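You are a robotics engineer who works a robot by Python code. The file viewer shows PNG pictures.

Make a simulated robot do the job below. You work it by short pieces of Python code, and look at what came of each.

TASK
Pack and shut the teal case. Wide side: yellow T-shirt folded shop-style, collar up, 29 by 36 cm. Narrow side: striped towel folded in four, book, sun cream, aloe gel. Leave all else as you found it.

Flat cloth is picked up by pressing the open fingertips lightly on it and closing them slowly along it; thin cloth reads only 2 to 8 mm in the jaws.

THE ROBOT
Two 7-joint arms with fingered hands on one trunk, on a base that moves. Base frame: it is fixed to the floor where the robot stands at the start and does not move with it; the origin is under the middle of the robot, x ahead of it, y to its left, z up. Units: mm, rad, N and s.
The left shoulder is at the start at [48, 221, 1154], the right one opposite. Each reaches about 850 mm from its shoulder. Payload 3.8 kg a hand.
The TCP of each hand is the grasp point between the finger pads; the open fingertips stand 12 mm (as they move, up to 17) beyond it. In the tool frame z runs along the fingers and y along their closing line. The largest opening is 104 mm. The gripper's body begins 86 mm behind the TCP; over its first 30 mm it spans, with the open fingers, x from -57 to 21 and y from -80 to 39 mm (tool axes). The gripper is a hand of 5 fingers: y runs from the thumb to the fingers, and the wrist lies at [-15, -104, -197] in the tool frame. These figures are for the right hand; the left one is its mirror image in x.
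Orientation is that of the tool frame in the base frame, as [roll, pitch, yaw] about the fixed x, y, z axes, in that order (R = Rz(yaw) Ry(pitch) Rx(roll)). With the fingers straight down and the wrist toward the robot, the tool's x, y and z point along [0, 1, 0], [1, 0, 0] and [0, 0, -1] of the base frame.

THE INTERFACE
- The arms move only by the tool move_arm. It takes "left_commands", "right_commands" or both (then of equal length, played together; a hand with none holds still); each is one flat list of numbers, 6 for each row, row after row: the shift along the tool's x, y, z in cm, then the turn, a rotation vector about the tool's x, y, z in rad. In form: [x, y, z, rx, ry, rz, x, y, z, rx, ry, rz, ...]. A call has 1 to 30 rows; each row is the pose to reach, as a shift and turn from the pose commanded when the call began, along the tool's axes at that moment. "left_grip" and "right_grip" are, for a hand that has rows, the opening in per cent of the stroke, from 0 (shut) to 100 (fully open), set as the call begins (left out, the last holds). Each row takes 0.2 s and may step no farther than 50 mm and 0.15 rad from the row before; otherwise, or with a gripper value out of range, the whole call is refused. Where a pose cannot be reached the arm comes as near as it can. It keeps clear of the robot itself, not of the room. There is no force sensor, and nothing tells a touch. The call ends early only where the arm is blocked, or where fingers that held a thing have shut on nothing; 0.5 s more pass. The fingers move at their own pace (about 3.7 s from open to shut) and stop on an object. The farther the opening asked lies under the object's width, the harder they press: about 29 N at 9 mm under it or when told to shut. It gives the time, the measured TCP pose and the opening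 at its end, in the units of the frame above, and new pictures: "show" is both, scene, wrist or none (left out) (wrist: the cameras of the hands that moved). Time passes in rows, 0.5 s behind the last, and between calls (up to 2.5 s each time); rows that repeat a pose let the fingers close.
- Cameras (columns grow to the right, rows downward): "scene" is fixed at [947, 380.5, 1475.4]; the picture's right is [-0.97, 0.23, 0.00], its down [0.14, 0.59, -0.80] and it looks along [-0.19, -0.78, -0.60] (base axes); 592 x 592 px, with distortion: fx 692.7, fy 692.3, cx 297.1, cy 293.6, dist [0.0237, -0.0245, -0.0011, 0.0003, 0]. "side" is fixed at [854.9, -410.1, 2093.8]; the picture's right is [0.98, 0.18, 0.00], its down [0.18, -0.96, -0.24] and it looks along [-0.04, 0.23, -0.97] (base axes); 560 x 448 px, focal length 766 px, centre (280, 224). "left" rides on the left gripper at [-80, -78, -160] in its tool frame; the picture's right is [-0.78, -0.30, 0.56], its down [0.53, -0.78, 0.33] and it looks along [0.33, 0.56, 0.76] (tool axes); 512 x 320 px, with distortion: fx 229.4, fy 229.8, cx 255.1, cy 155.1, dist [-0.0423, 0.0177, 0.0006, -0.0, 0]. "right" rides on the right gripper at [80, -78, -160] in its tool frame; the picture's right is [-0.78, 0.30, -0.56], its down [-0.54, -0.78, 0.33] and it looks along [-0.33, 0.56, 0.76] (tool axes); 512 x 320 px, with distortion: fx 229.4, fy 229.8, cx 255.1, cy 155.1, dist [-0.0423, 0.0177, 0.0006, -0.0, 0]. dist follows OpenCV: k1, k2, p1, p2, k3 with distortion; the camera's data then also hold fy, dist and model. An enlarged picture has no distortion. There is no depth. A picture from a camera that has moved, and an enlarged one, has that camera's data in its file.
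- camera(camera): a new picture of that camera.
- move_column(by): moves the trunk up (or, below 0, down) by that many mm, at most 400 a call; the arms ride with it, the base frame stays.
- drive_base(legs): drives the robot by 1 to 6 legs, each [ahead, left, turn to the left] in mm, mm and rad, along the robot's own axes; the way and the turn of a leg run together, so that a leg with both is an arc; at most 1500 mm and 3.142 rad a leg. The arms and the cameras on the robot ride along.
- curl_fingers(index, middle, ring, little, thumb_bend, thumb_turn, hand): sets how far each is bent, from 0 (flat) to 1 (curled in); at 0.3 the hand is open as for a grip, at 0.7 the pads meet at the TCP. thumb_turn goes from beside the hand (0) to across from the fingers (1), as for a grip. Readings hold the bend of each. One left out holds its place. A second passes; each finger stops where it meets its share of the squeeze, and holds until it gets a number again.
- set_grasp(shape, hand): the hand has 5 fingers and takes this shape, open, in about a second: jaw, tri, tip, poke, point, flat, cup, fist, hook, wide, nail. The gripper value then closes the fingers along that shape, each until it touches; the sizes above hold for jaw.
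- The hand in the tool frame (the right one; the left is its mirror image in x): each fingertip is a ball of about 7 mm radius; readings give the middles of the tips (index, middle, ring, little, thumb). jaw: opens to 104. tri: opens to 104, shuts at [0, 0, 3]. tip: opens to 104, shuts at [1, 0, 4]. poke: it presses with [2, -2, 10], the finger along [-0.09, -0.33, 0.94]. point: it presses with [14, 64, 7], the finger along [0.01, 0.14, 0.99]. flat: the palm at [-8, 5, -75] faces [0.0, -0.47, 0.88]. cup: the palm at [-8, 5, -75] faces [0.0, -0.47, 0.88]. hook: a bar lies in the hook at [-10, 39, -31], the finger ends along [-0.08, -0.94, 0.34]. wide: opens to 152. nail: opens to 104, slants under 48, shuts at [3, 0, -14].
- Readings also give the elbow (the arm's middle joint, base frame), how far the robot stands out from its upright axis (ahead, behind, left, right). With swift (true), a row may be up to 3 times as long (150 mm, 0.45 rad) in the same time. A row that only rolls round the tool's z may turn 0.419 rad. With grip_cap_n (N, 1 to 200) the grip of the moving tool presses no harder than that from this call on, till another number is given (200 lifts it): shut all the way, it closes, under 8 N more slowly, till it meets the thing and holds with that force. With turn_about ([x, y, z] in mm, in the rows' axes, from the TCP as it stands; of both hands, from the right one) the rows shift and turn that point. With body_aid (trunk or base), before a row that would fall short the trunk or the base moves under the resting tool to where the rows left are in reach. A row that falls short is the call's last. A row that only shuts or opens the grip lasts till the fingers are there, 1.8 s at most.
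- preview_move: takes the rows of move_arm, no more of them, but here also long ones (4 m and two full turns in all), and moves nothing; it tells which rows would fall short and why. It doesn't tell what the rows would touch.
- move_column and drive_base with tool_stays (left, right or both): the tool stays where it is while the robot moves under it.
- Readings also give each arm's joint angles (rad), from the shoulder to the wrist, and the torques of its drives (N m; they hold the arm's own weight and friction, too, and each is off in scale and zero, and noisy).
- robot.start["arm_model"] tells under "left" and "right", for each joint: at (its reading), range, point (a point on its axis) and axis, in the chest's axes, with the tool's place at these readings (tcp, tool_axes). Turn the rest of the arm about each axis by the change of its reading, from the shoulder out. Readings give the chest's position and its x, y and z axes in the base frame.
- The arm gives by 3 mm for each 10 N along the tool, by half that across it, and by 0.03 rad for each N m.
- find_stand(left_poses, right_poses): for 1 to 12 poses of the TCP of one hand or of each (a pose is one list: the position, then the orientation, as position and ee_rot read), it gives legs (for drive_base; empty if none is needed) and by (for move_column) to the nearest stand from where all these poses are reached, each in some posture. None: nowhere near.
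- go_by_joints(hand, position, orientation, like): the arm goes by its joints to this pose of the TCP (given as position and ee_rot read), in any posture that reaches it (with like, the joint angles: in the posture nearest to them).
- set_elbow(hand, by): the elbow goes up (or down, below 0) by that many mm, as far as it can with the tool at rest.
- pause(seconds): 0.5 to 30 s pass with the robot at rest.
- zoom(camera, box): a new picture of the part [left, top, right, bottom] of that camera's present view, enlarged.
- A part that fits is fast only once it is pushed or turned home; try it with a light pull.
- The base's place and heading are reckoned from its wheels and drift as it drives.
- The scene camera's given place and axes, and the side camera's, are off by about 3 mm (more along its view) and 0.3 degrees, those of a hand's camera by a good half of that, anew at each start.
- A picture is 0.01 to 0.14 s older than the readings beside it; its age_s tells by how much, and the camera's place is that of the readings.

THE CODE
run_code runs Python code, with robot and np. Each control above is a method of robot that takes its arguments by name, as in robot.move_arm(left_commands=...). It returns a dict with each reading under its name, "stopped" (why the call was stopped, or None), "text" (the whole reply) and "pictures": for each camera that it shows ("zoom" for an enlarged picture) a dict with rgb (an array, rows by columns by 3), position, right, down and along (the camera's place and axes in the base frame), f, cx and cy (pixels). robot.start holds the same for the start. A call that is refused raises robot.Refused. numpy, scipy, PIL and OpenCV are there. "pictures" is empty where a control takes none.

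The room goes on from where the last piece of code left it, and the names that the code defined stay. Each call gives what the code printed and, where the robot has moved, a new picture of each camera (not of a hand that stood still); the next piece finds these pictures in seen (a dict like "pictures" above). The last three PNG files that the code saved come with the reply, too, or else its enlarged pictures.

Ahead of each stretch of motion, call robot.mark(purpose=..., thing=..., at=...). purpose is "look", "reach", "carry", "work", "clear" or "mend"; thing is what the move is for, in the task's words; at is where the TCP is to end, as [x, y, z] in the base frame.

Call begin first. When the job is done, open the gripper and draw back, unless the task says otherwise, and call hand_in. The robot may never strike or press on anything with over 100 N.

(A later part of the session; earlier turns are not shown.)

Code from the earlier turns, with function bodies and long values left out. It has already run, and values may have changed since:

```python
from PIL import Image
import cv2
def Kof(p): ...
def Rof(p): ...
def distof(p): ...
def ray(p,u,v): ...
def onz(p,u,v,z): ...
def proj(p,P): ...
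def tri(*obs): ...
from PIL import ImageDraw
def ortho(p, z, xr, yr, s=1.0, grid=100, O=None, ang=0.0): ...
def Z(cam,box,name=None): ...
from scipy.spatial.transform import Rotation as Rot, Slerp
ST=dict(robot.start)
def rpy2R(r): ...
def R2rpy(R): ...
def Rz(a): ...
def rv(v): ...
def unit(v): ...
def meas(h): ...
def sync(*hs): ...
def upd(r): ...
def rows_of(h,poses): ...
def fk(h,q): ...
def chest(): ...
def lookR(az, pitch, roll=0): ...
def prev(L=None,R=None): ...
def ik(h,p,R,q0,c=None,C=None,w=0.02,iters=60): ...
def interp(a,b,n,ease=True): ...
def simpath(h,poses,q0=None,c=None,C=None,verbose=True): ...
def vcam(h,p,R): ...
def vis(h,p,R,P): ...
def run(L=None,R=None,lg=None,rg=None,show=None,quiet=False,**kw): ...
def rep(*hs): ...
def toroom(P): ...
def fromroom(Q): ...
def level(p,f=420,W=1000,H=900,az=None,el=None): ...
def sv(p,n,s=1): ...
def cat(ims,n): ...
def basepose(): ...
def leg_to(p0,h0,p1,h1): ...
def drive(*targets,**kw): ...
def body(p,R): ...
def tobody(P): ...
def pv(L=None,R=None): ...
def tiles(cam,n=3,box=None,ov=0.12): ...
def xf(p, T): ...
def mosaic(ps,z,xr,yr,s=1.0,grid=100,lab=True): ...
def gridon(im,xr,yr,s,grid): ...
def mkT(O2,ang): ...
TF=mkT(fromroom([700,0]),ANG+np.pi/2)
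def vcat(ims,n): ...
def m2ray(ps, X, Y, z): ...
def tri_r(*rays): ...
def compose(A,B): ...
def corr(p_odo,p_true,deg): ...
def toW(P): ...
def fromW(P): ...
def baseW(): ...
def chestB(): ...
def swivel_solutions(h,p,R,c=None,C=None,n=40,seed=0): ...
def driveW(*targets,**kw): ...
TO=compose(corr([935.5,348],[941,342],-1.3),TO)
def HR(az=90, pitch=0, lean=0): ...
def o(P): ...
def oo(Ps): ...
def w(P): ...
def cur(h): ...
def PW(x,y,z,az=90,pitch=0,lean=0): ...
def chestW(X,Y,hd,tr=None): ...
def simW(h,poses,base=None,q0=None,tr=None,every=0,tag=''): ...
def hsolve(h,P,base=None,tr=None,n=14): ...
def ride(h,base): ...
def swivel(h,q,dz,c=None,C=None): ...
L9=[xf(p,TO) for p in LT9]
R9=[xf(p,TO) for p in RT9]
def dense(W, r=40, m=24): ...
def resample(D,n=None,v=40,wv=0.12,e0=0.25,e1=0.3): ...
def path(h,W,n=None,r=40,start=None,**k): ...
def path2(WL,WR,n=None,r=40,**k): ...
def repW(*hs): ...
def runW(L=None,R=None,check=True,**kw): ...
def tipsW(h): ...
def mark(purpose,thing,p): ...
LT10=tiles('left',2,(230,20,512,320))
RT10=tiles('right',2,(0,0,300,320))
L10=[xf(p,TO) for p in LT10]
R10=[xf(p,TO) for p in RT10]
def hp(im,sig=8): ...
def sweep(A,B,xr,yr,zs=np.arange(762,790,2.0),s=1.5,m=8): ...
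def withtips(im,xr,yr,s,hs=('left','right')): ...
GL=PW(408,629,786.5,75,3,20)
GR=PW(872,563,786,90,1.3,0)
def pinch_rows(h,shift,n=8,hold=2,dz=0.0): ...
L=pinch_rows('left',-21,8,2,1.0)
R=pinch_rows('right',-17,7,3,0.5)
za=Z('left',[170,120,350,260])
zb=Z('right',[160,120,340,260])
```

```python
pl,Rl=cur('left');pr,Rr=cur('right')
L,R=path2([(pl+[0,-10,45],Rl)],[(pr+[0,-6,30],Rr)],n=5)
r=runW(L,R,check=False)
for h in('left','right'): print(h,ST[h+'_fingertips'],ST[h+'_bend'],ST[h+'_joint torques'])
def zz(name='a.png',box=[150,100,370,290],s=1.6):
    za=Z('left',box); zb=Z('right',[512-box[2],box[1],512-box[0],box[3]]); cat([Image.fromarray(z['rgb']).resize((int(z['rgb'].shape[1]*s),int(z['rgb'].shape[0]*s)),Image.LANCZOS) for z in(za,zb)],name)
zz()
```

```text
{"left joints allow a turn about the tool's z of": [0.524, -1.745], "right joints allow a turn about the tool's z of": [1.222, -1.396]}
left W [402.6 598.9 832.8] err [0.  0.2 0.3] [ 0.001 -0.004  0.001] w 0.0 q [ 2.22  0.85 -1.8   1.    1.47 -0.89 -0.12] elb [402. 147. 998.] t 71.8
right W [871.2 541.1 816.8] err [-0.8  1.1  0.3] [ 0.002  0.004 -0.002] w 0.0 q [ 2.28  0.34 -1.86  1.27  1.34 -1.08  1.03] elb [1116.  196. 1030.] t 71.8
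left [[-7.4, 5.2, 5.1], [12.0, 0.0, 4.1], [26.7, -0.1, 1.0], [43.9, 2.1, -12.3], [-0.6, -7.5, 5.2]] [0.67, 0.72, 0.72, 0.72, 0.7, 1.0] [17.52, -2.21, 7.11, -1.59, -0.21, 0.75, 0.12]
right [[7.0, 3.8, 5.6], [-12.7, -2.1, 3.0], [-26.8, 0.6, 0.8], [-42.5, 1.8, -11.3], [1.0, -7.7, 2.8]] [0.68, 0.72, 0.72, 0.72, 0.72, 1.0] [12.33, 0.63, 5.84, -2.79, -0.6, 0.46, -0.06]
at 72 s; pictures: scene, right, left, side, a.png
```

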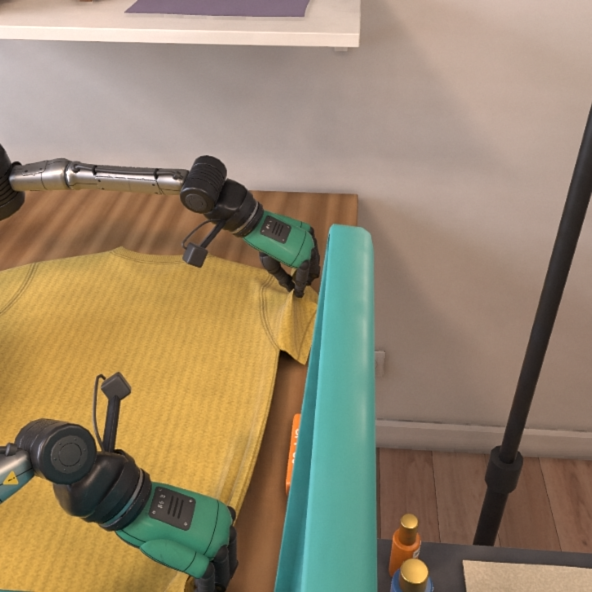

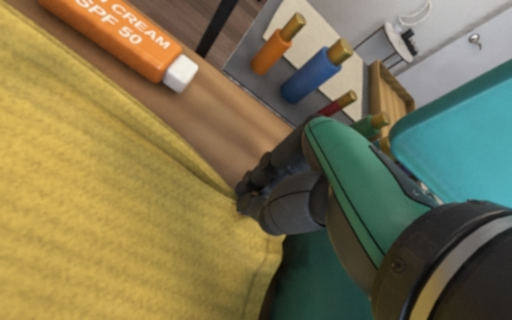

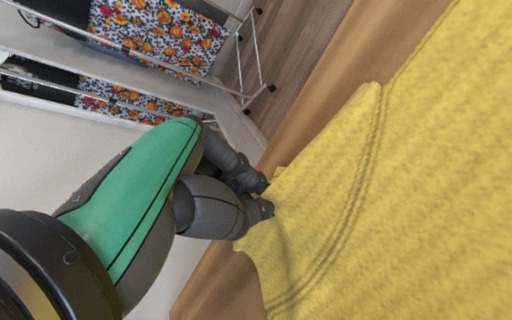

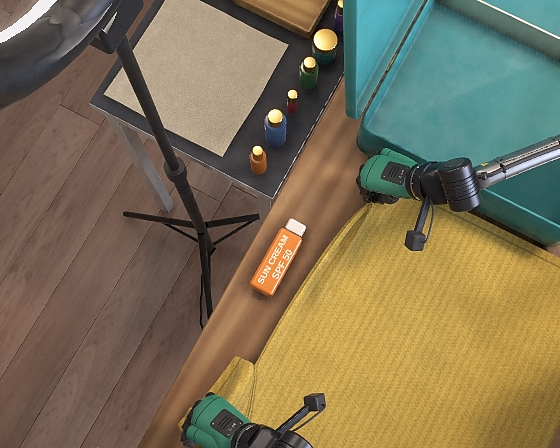

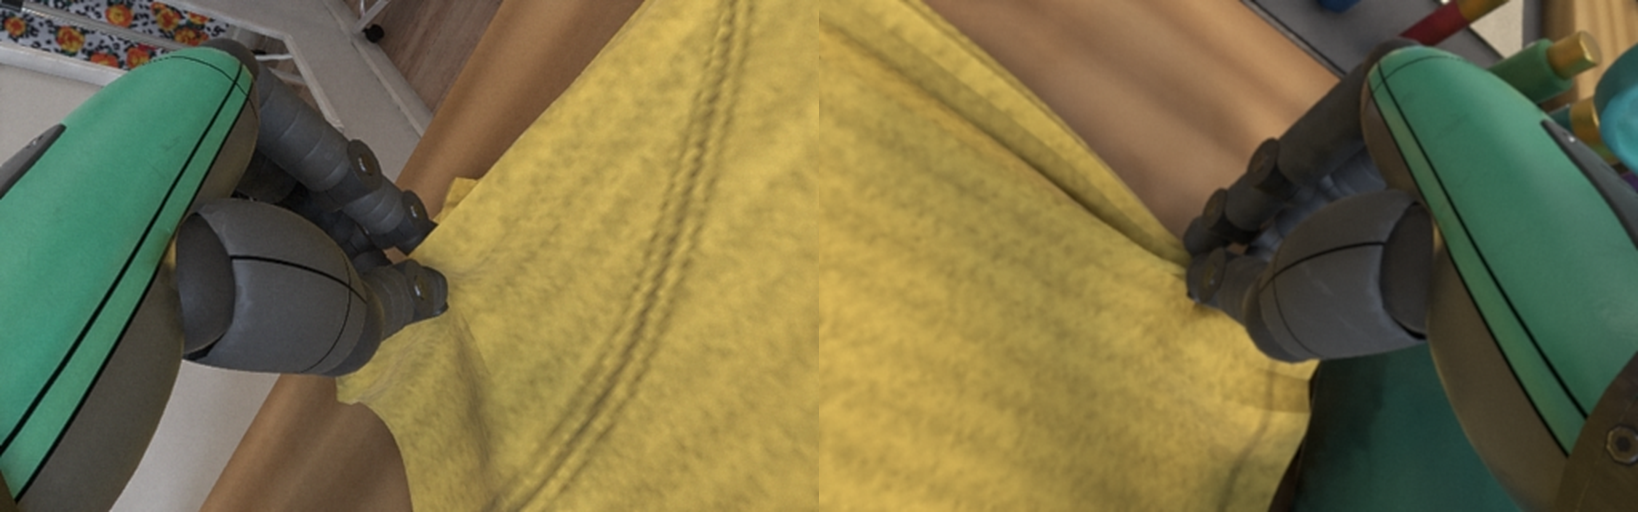

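```python
def arc(h,end,ztop,n,ease=True):
    p0,R0=cur(h); p1,R1=end; wv=Rot.from_matrix(R1@R0.T).as_rotvec(); D=[]
    for t in np.linspace(0,1,60):
        a=np.pi*t; u=(1-np.cos(a))/2; u=0.65*u+0.35*t
        p=p0+(p1-p0)*u; p[2]+=(ztop-(p0[2]+p1[2])/2)*np.sin(a); D.append((p,rv(wv*u)@R0))
    return resample(D,n)
EL=PW(403,398,815,98,6,14); ER=PW(872,452,808,90,15,0)
L=arc('left',EL,892,14); R=arc('right',ER,836,14)
simW('left',L,every=7);simW('right',R,every=7)
mark('work','yellow T-shirt',ER[0])
r=runW(L,R)
def fixedviews(z=783,xr=(150,1000),yr=(50,720),s=1.05,name='a.png',n=2):
    a=tiles('scene',n,(0,170,380,592)); b=tiles('side',n,(140,100,560,448))
    A=mosaic([xf(p,TSC) for p in a],z,xr,yr,s,50); B=mosaic([xf(p,TSD) for p in b],z,xr,yr,s,50); cat([A,B],name); return a,b
TSC=compose(corr([524,594],[520,594],0.35),TF); TSD=compose(corr([528,593],[520,594],0.45),TF)
_=fixedviews()
```

```text
left 6 tcp [403. 490. 891.] q [ 2.47  1.18 -1.85  1.58  1.24 -1.16  0.34] err 0.2 elb [ 339.   61. 1010.] wr [ 440.  368. 1074.]
 left 13 tcp [403. 398. 815.] q [ 2.44  1.49 -1.92  2.03  0.99 -1.23  0.71] err 0.3 elb [308. -14. 966.] wr [453. 279. 998.]
 right 6 tcp [872. 493. 836.] q [ 2.39  0.5  -1.9   1.65  1.15 -1.1   1.3 ] err 0.2 elb [1157.  174. 1052.] wr [ 887.  360. 1015.]
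 right 13 tcp [872. 452. 808.] q [ 2.39  0.58 -1.96  1.92  0.9  -1.14  1.57] err 0.2 elb [1178.  165. 1047.] wr [887. 300. 972.]
{"left joints allow a turn about the tool's z of": [3.316, -2.443], "right joints allow a turn about the tool's z of": [2.094, -0.873]}
left W [403.2 397.9 815.4] err [ 0.2 -0.1  0.4] [-0.005 -0.001 -0.001] w 0.0 q [ 2.39  1.5  -1.85  2.03  1.   -1.24  0.69] elb [310. -14. 964.] t 75.4
right W [871.1 452.7 807.9] err [-0.9  0.7 -0.1] [0.002 0.003 0.001] w 0.0 q [ 2.38  0.56 -1.95  1.91  0.9  -1.14  1.57] elb [1178.  165. 1045.] t 75.4
at 76 s; pictures: scene, right, left, side, a.png
```

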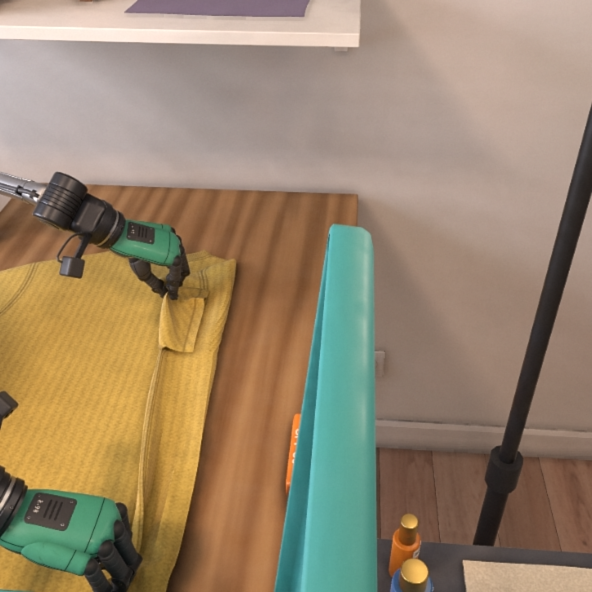

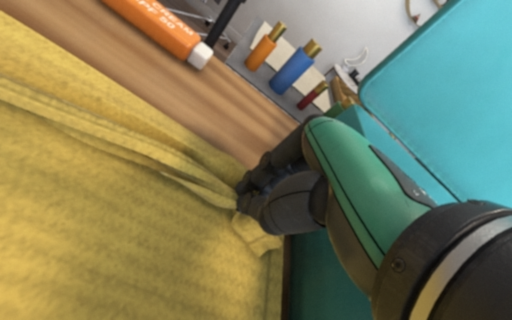

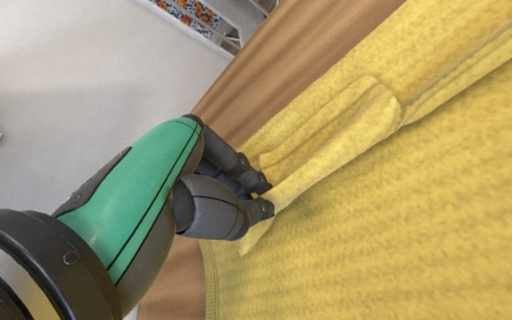

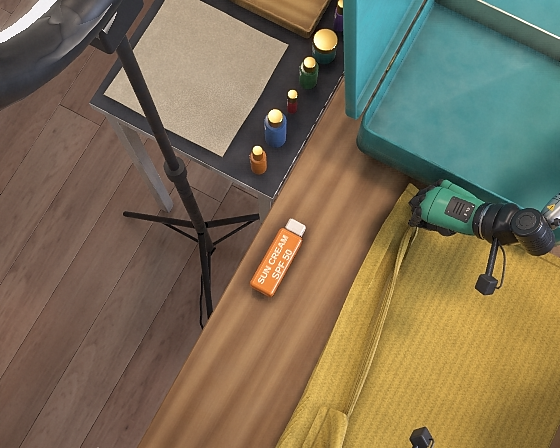

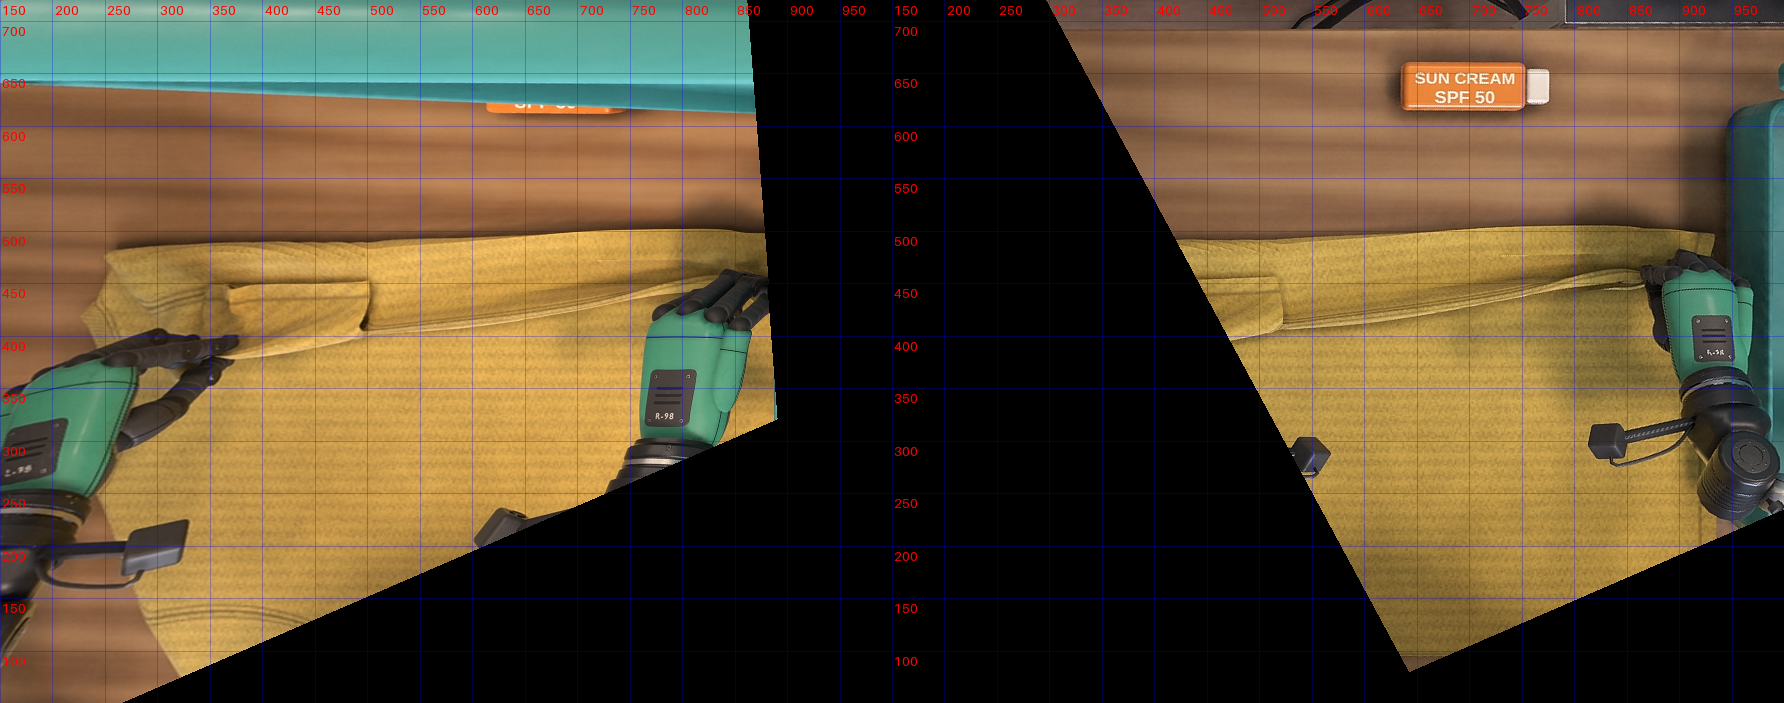

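```python
EL=PW(403,388,805,98,5,12); ER=PW(873,427,802,90,10,0)
L,R=path2([EL],[ER],n=5)
r=runW(L,R,check=False)
_=fixedviews(xr=(200,1000),yr=(300,600),s=1.1)
```

```text
{"left joints allow a turn about the tool's z of": [3.316, -2.443], "right joints allow a turn about the tool's z of": [2.094, -3.665]}
left W [403.5 388.4 805.3] err [0.5 0.4 0.3] [0.001 0.004 0.001] w 0.0 q [ 2.37  1.54 -1.86  2.05  1.01 -1.21  0.69] elb [308. -24. 959.] t 76.9
right W [872.  427.6 801.9] err [-1.   0.6 -0.1] [-0.004 -0.002 -0.001] w 0.0 q [ 2.4   0.57 -1.95  1.94  1.01 -1.17  1.53] elb [1181.  161. 1051.] t 76.9
at 77 s; pictures: scene, right, left, side, a.png
```

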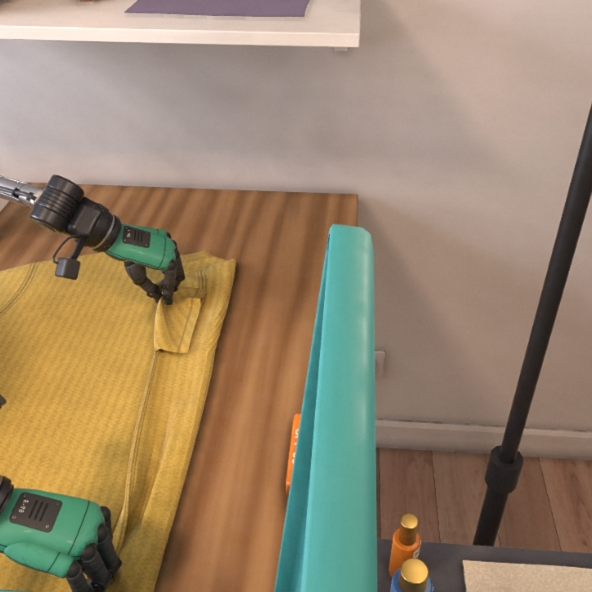

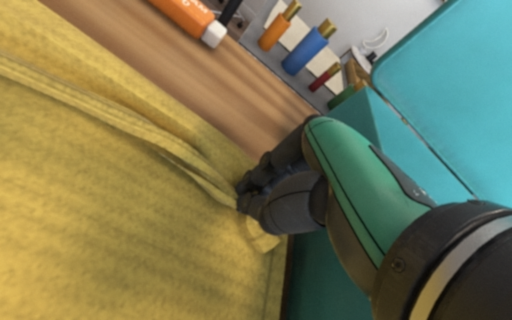

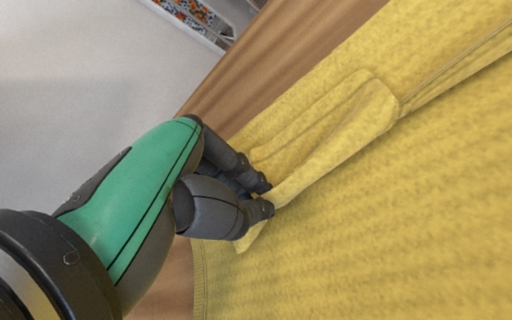

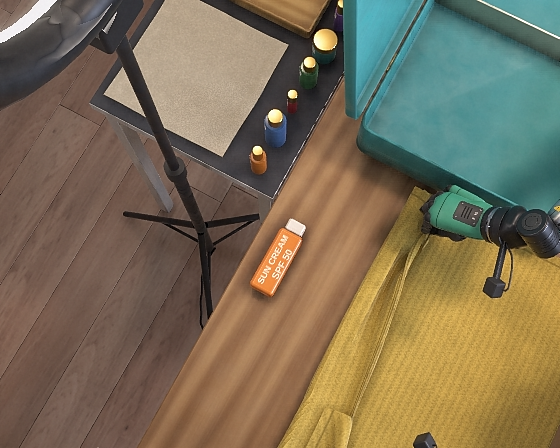

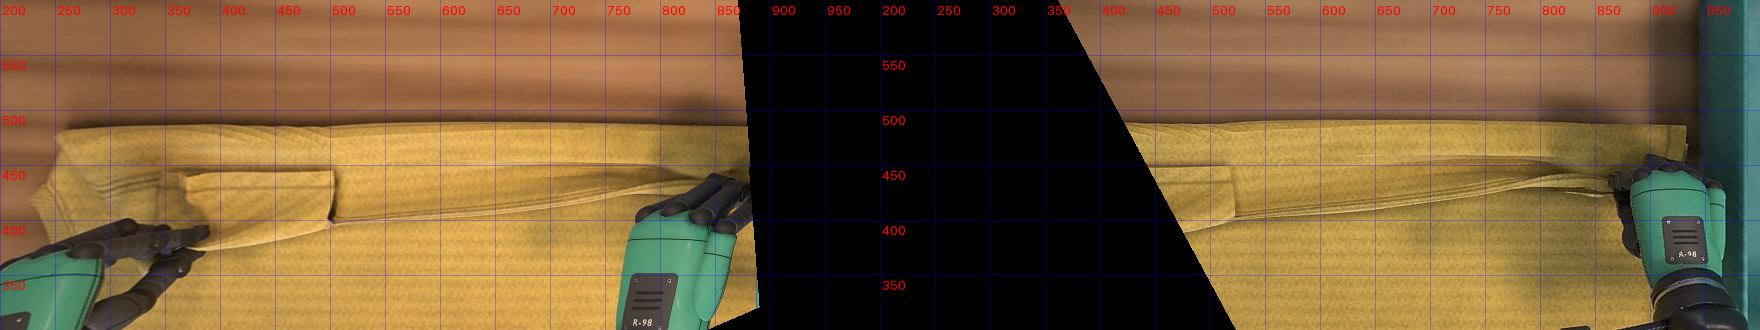

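```python
def release_rows(h,shift,n=4,up=80,nup=5,extra=(0,0,0),R1=None):
    p,R=cur(h); y=R[:,1].copy(); y[2]=0; y=unit(y)
    a=[(p+y*shift*i/n+np.array([0,0,1.0*i]),R) for i in range(1,n+1)]
    return a+resample(dense([a[-1],(a[-1][0]+np.array([0,0,up])+np.array(extra),R if R1 is None else R1)]),nup)
L=release_rows('left',-8,4,90,6,R1=HR(92,0,4)); R=release_rows('right',-8,4,90,6,R1=HR(90,0,0))
mark('clear','yellow T-shirt',R[-1][0])
r=runW(L,R,lg=44,rg=37)
_=fixedviews(xr=(200,1000),yr=(50,600),s=1.1)
```

```text
{"left joints allow a turn about the tool's z of": [1.92, -2.269], "right joints allow a turn about the tool's z of": [1.92, -2.443]}
left W [404.8 379.9 899.5] err [ 0.7 -0.2  0.5] [ 0.001 -0.002  0.003] w 46.7 q [ 2.47  1.5  -1.66  1.86  1.4  -1.38  0.4 ] elb [310. -14. 974.] t 79.4
right W [872.6 419.6 896.3] err [-0.4  0.6  0.3] [0.002 0.003 0.003] w 38.2 q [ 2.51  0.55 -1.79  1.75  1.43 -1.3   1.21] elb [1173.  150. 1081.] t 79.4
at 79 s; pictures: scene, right, left, side, a.png
```

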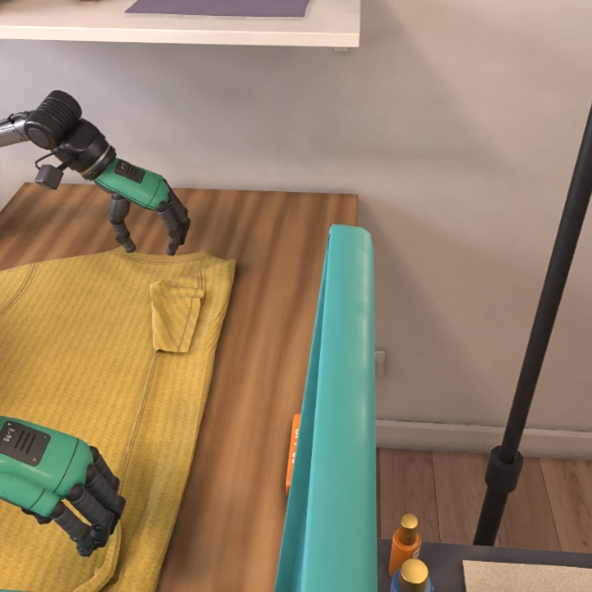

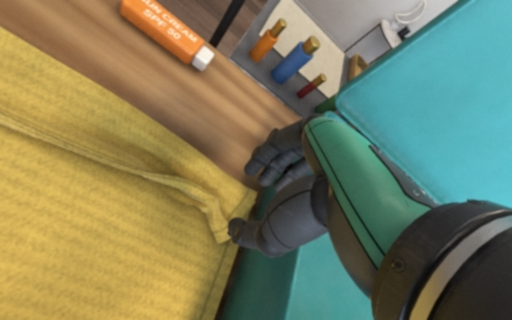

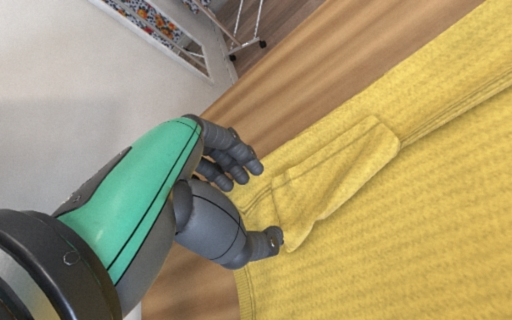

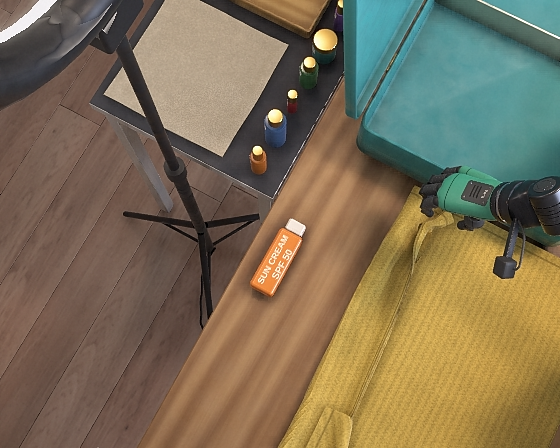

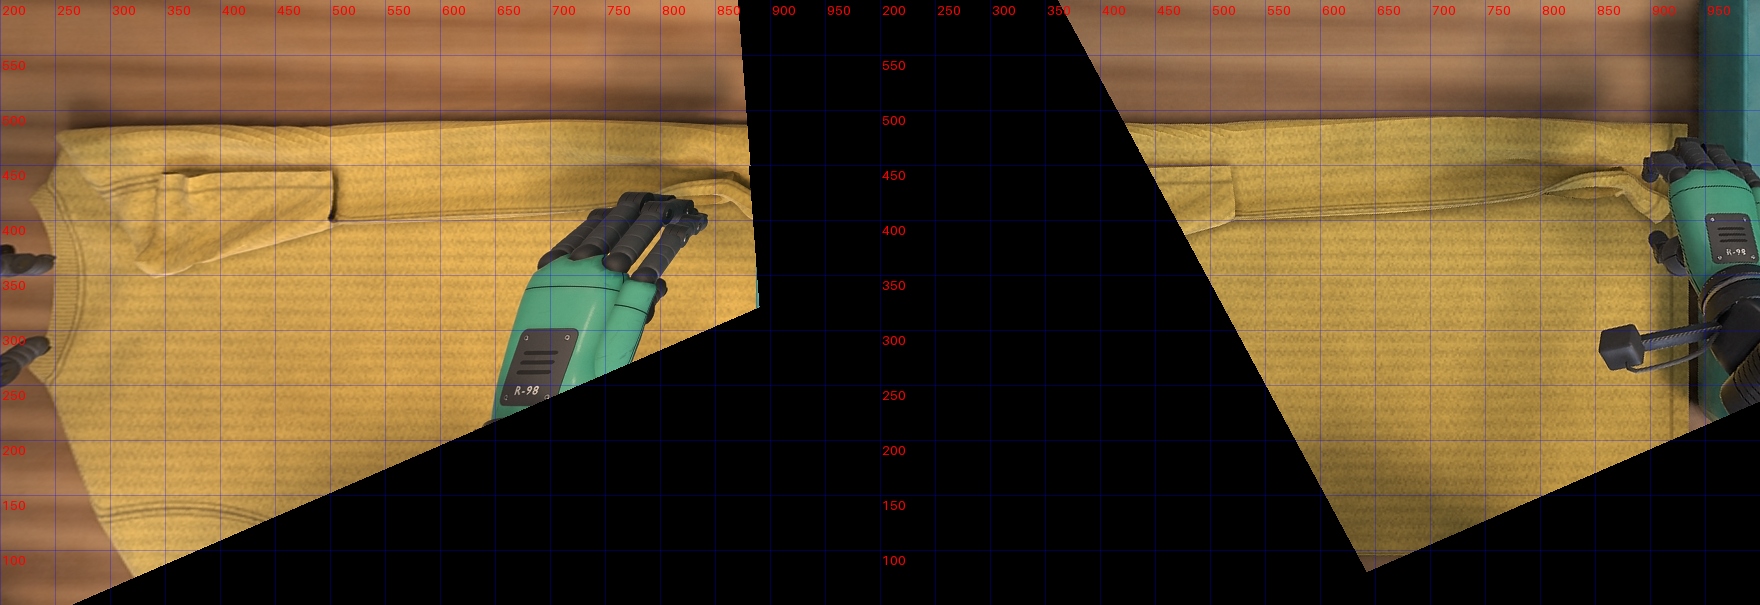

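```python
mark('reach','yellow T-shirt',(872,121,815))
r=upd(robot.move_column(by=110)); print(r['stopped'],chestB(),ST['trunk travel left (down, up)']); sync(); repW()
r=driveW((842,-345,90)); repW()
NL=PW(405,57,790,90,1,0); NR=PW(872,121,790,90,1.3,0)
for h,G,E in(('left',NL,PW(405,301,805,90,-8,0)),('right',NR,PW(872,262,802,90,-12,0))):
    s=simW(h,interp(cur(h),G,12),every=4)
    simW(h,interp(G,E,9),q0=s[-1][0],every=3,tag='fold')
LT=tiles('left',2,(100,0,512,320)); RT=tiles('right',2,(0,0,400,320))
cat([mosaic([xf(p,TO) for p in LT],781,(200,1000),(-50,650),1.1,50),mosaic([xf(p,TO) for p in RT],781,(400,1200),(-50,650),1.1,50)],'a.png')
```

```text
None (array([  36.9,   -1.7, 1096. ]), array([-0.   ,  0.214, -0.006])) [-172.0, 285.0]
left W [ 403.9  381.8 1007.2] err [0. 0. 0.] [0. 0. 0.] w 46.7 q [ 1.5   1.32 -0.9   1.7   1.25 -1.4   0.36] elb [ 323.  -15. 1079.] t 81.5
right W [ 871.9  421.6 1004. ] err [0. 0. 0.] [0. 0. 0.] w 38.2 q [ 1.71  0.43 -1.15  1.56  0.94 -1.61  0.96] elb [1142.  147. 1079.] t 81.5
legs [[-148.03, -28.392, 0.016]]
stopped None baseW [ 837. -347.] 89.8 t 83.5
left W [ 419.9  222.7 1008.7] err [0. 0. 0.] [0. 0. 0.] w 46.5 q [ 1.5   1.32 -0.9   1.7   1.25 -1.4   0.36] elb [ 344. -175. 1079.] t 83.5
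right W [ 887.8  269.9 1005.2] err [0. 0. 0.] [0. 0. 0.] w 38.2 q [ 1.71  0.43 -1.15  1.57  0.94 -1.61  0.96] elb [1.162e+03 1.000e+00 1.080e+03] t 83.5
 left 3 tcp [415. 174. 944.] q [ 1.33  1.58 -0.97  1.94  1.32 -1.13  0.44] err 0.0 elb [ 324. -245. 1093.] wr [ 414.   68. 1141.]
 left 7 tcp [409. 106. 855.] q [ 1.2   1.86 -1.19  2.15  1.28 -0.73  0.51] err 0.0 elb [ 328. -313. 1128.] wr [ 4.000e+02 -1.000e+00  1.051e+03]
 left 11 tcp [405.  57. 790.] q [ 1.13  1.96 -1.4   2.21  1.09 -0.47  0.6 ] err 0.0 elb [ 335. -335. 1142.] wr [390. -51. 985.]
fold left 2 tcp [405. 129. 794.] q [ 1.14  1.7  -1.26  1.98  1.22 -0.67  0.48] err 0.0 elb [ 323. -274. 1101.] wr [390.  31. 995.]
fold left 5 tcp [405. 229. 801.] q [ 1.24  1.32 -1.16  1.57  1.28 -0.93  0.3 ] err 0.0 elb [ 341. -180. 1046.] wr [ 390.  143. 1007.]
fold left 8 tcp [405. 301. 805.] q [ 1.37  1.01 -1.14  1.16  1.28 -1.05  0.12] err 0.0 elb [ 384. -104. 1027.] wr [ 390.  225. 1015.]
 right 3 tcp [883. 226. 941.] q [ 1.58  0.54 -1.2   1.82  0.86 -1.6   1.11] err 0.0 elb [1186.  -13. 1045.] wr [ 900.  121. 1138.]
 right 7 tcp [877. 165. 854.] q [ 1.42  0.62 -1.32  2.05  0.68 -1.57  1.31] err 0.0 elb [1205.  -34. 1004.] wr [ 893.   58. 1049.]
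 right 11 tcp [872. 121. 790.] q [ 1.3   0.64 -1.44  2.15  0.5  -1.56  1.45] err 0.0 elb [1210.  -50.  975.] wr [887.  12. 985.]
fold right 2 tcp [872. 163. 794.] q [ 1.35  0.59 -1.39  1.97  0.63 -1.49  1.33] err 0.0 elb [1199.  -39.  983.] wr [887.  68. 995.]
fold right 5 tcp [872. 220. 798.] q [ 1.4   0.49 -1.34  1.68  0.79 -1.43  1.15] err 0.0 elb [1172.  -20.  993.] wr [ 887.  144. 1008.]
fold right 8 tcp [872. 262. 802.] q [ 1.45  0.39 -1.31  1.42  0.88 -1.4   0.99] err 0.0 elb [1143.   -6. 1002.] wr [ 887.  201. 1017.]
at 84 s; pictures: scene, right, left, side, a.png
```

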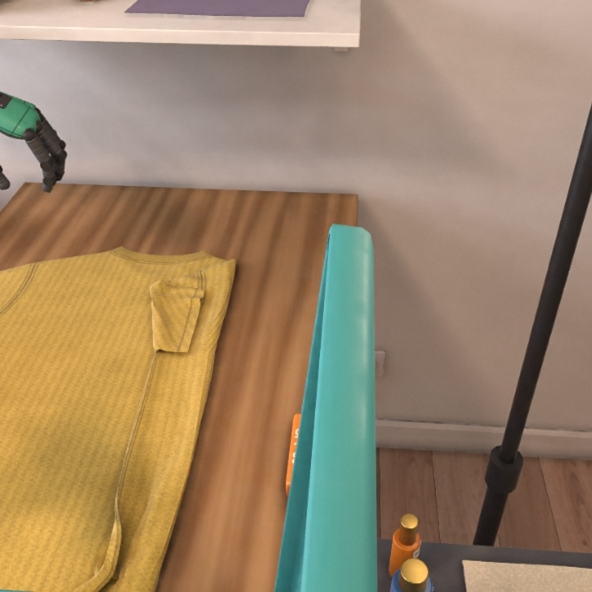

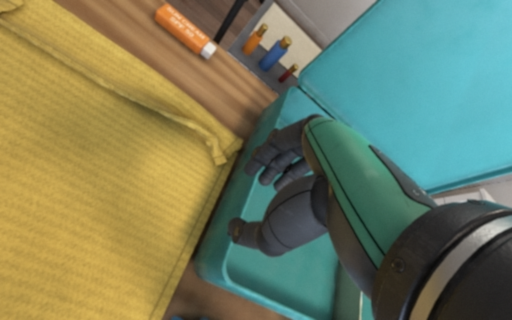

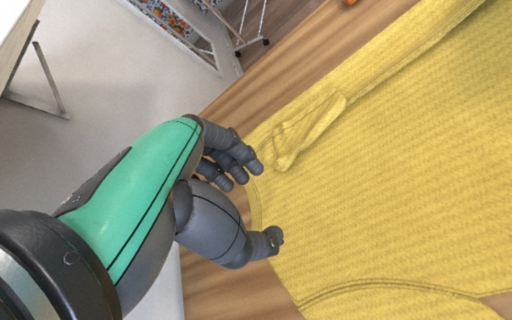

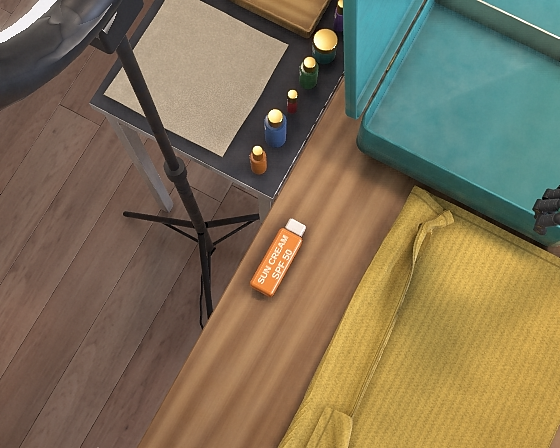

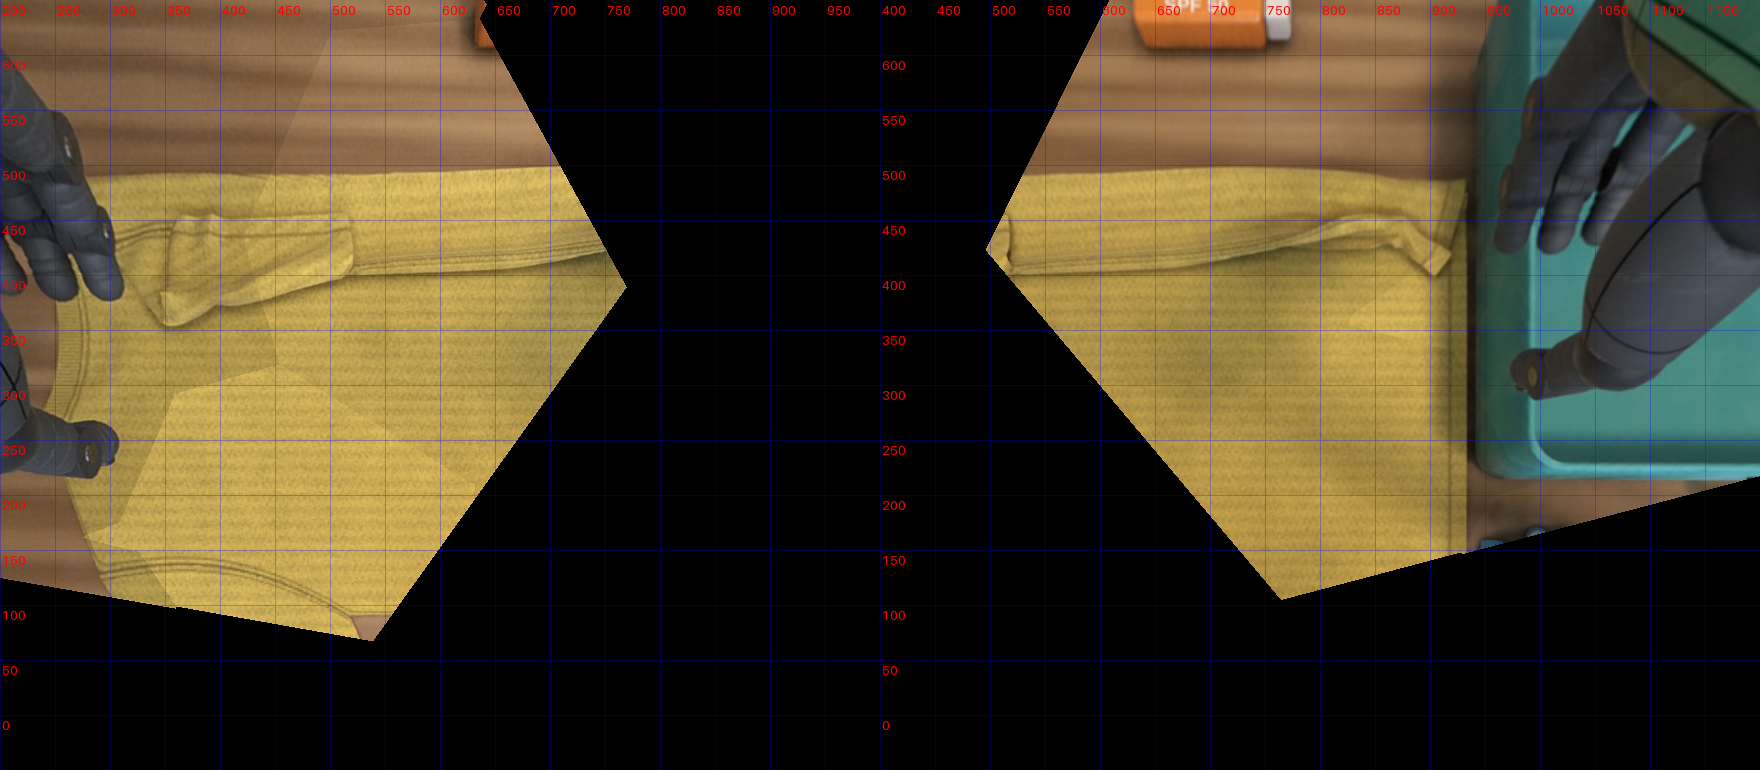

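```python
HL=PW(408,57,812,93,2,12); HRr=PW(866,121,812,90,1.3,0)
L,R=path2([PW(415,75,900,93,2,10),HL],[PW(866,135,930,90,1,0),HRr],r=60)
mark('reach','yellow T-shirt',HRr[0])
r=runW(L,R)
LT=tiles('left',2,(200,0,512,320)); RT=tiles('right',2,(0,0,312,320))
cat([withtips(mosaic([xf(p,TO) for p in LT],781,(300,620),(-60,200),2.6,50),(300,620),(-60,200),2.6),withtips(mosaic([xf(p,TO) for p in RT],781,(700,1020),(0,260),2.6,50),(700,1020),(0,260),2.6)],'a.png')
print(tipsW('left'),tipsW('right'))
```

```text
{"left joints allow a turn about the tool's z of": [0.349, -1.571], "right joints allow a turn about the tool's z of": [1.571, -4.189]}
left W [408.1  56.4 811.9] err [ 0.1 -0.6 -0.1] [ 0.    -0.003 -0.002] w 46.7 q [ 1.2   1.96 -1.4   2.35  0.75 -0.74  0.86] elb [ 340. -338. 1137.] t 85.8
right W [865.7 120.5 812.2] err [-0.3 -0.5  0.2] [-0.002  0.002  0.004] w 38.2 q [ 1.35  0.6  -1.42  2.15  0.55 -1.6   1.44] elb [1206.  -40.  983.] t 85.8
[[412.1  87.  807.7]
 [394.8  85.2 811.4]
 [379.6  84.4 818.7]
 [367.4  85.2 833.4]
 [409.   25.1 807.6]] [[859.1 148.4 809.2]
 [876.5 147.1 808.7]
 [892.8 147.  812.4]
 [908.9 147.8 824.6]
 [865.7  92.8 808. ]]
at 86 s; pictures: scene, right, left, side, a.png
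```

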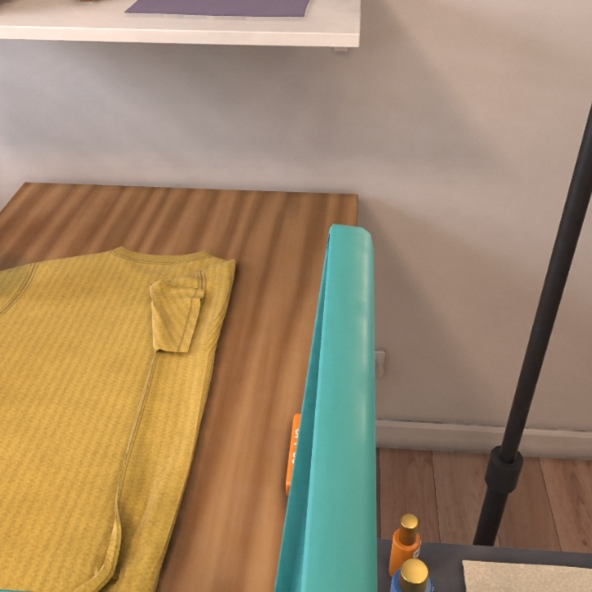

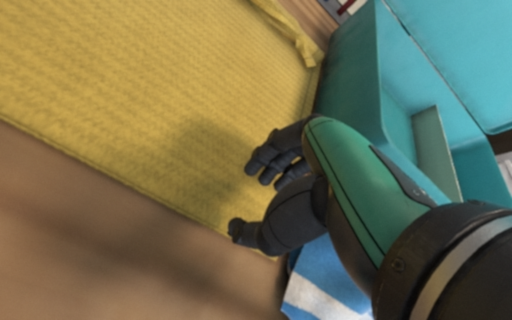

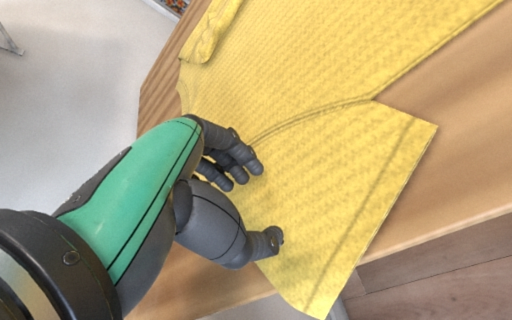

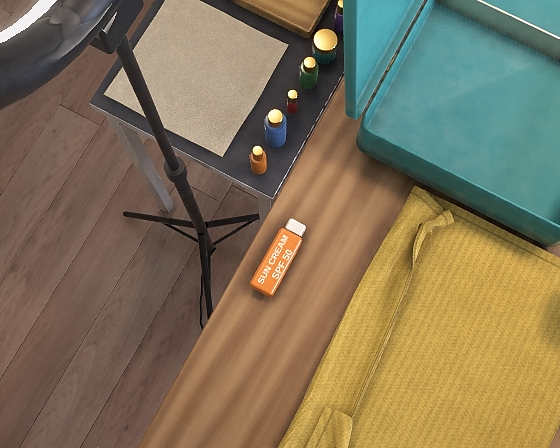

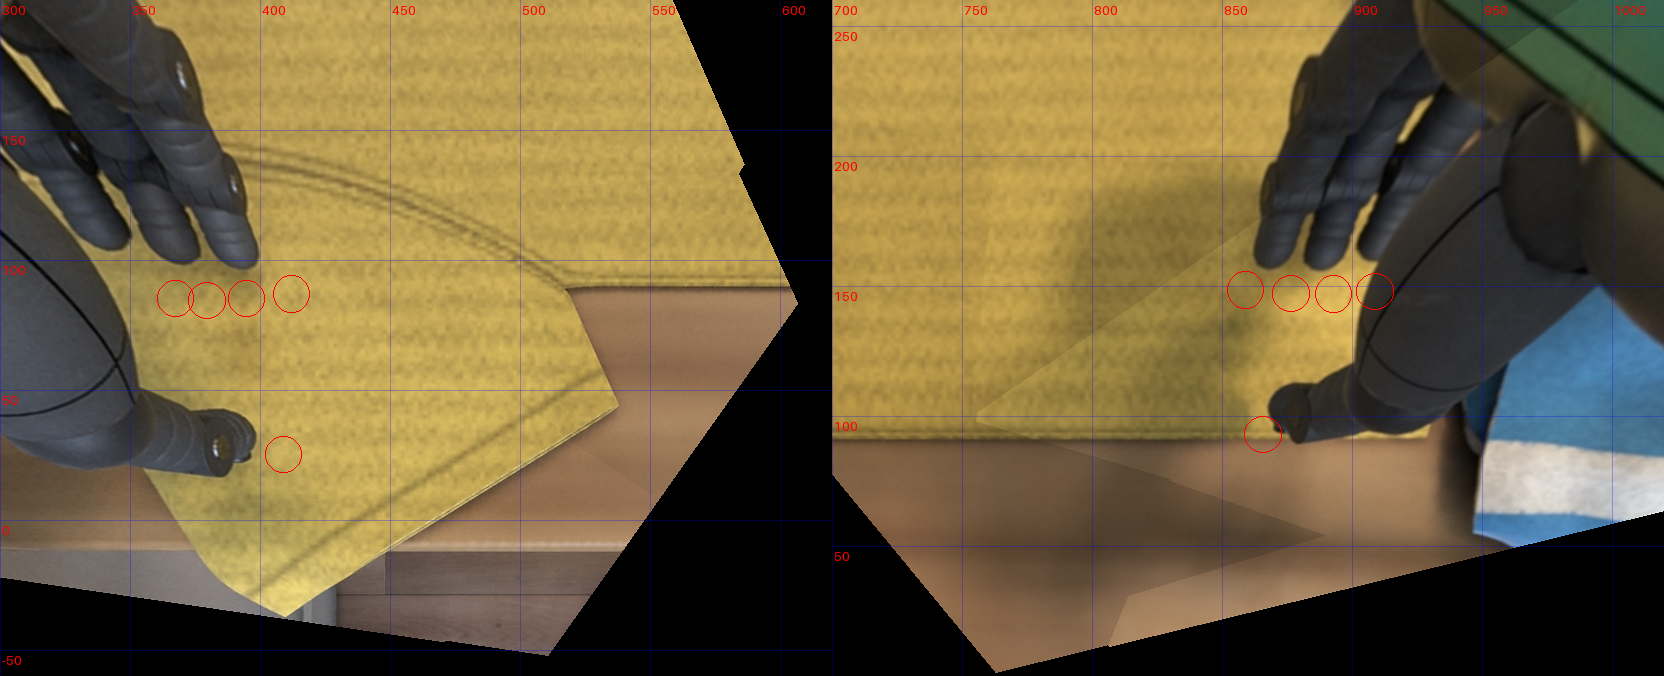

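```python
GL=PW(408,56,786.5,93,2,12); GR=PW(866,123,786.5,90,0.5,0)
L,R=path2([GL],[GR],n=5)
r=runW(L,R,check=False)
def zerr(h): return (w(meas(h))[0]-cur(h)[0])[2]
assert 2<zerr('left')<9 and 2<zerr('right')<9
mark('work','yellow T-shirt',(866,250,802))
L=pinch_rows('left',22,8,2,1.0); R=pinch_rows('right',18,7,3,0.5)
r=runW(L,R,lg=0,rg=0,check=False)
print(tipsW('left')[[0,1,4]],tipsW('right')[[0,1,4]])
EL=PW(406,292,808,85,-8,5); ER=PW(868,254,803,90,-12,0)
L=arc('left',EL,892,17); R=arc('right',ER,836,17)
r=runW(L,R)
_=fixedviews(xr=(200,1000),yr=(50,600),s=1.1)
```

```text
{"left joints allow a turn about the tool's z of": [0.349, -2.094], "right joints allow a turn about the tool's z of": [1.571, -4.189]}
left W [409.4  55.4 791.9] err [ 1.4 -0.6  5.4] [ 0.    -0.002 -0.002] w 46.1 q [ 1.19  1.92 -1.44  2.33  0.66 -0.72  0.92] elb [ 336. -329. 1131.] t 87.3
right W [866.1 122.2 791. ] err [ 0.1 -0.8  4.5] [0.004 0.004 0.005] w 38.7 q [ 1.34  0.6  -1.46  2.11  0.53 -1.55  1.46] elb [1205.  -43.  979.] t 87.3
{"left joints allow a turn about the tool's z of": [0.349, -2.094], "right joints allow a turn about the tool's z of": [1.745, -4.014]}
left W [406.5  78.3 792.7] err [-0.4  0.4  5.2] [ 0.007 -0.002 -0.002] w 0.0 q [ 1.19  1.85 -1.41  2.26  0.69 -0.74  0.9 ] elb [ 332. -313. 1121.] t 89.8
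right W [865. 141. 791.] err [-1.  0.  4.] [0.006 0.003 0.005] w 0.0 q [ 1.34  0.59 -1.45  2.05  0.54 -1.52  1.42] elb [1202.  -39.  980.] t 89.8
[[412.3  82.4 787.7]
 [393.4  78.8 790.5]
 [405.8  69.1 788.5]] [[857.7 143.6 787.1]
 [879.  144.9 787.3]
 [866.7 132.  788.1]]
{"left joints allow a turn about the tool's z of": [0.873, -1.92], "right joints allow a turn about the tool's z of": [1.396, -1.745]}
left W [406.3 291.4 808.2] err [ 0.3 -0.6  0.2] [ 0.003 -0.001  0.   ] w 0.0 q [ 1.33  1.05 -1.11  1.24  1.23 -1.06  0.06] elb [ 382. -114. 1028.] t 94.4
right W [867.9 254.  803.7] err [-0.1  0.   0.7] [ 0.007 -0.005  0.003] w 0.0 q [ 1.44  0.37 -1.32  1.44  0.86 -1.42  1.02] elb [1145.   -8. 1002.] t 94.4
at 94 s; pictures: scene, right, left, side, a.png
```

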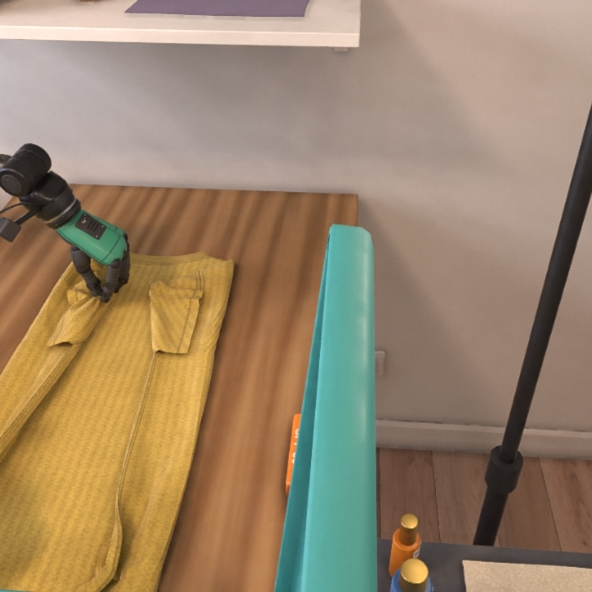

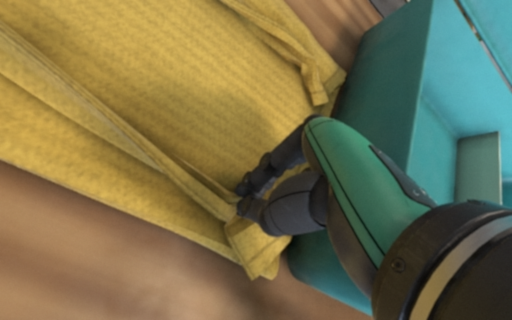

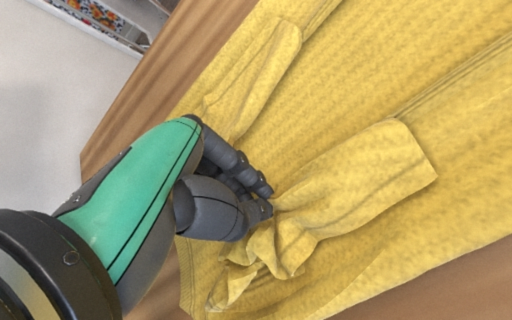

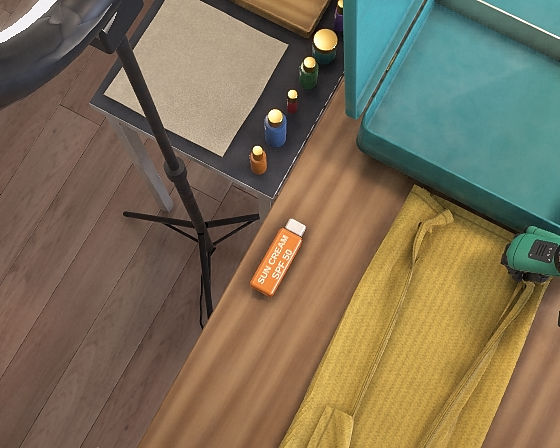

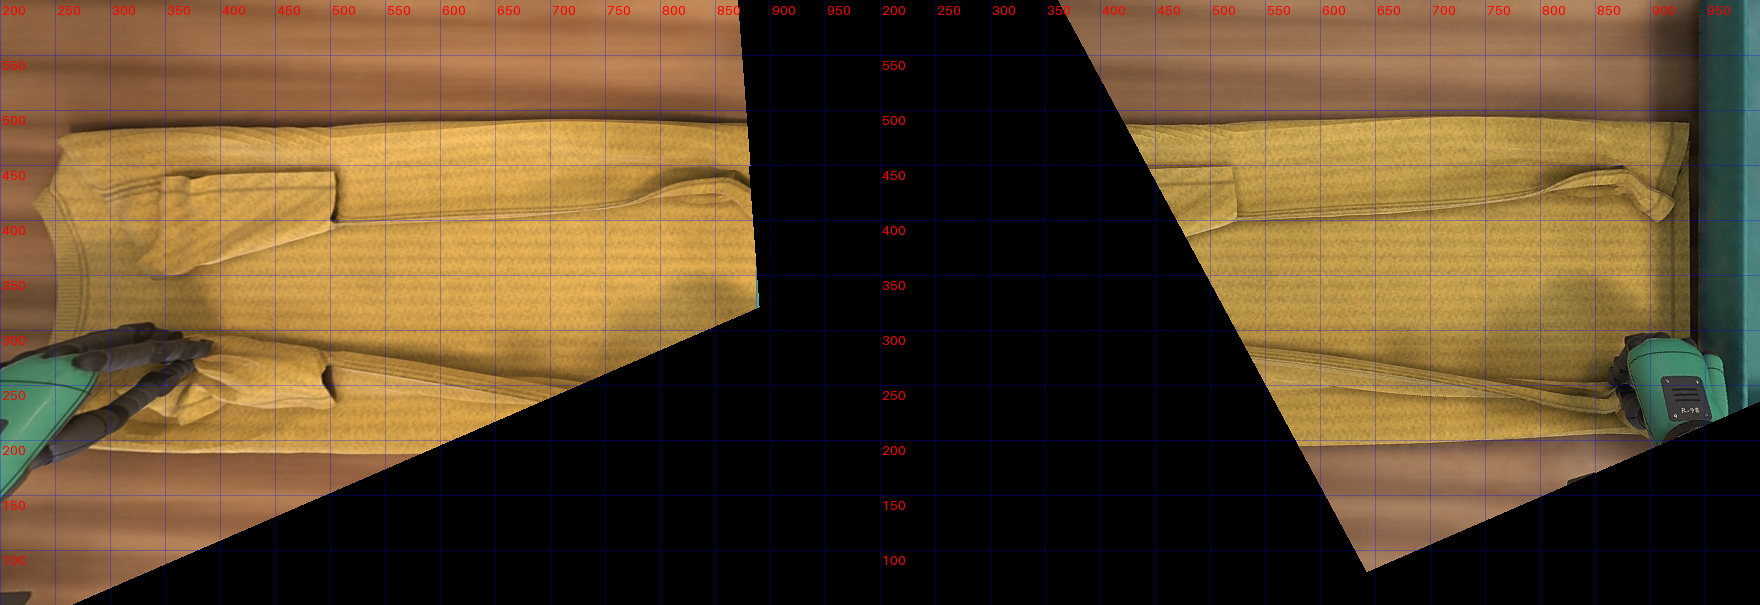

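```python
LT=tiles('left',2,(130,0,512,320)); RT=tiles('right',2,(0,0,380,320))
cat([mosaic([xf(p,TO) for p in LT],787,(220,620),(140,520),2,50),mosaic([xf(p,TO) for p in RT],787,(600,1000),(140,520),2,50)],'a.png')
sv(Z('right',[170,150,350,300]),'b.png',2)
```

```text
at 94 s; pictures: a.png, b.png
```

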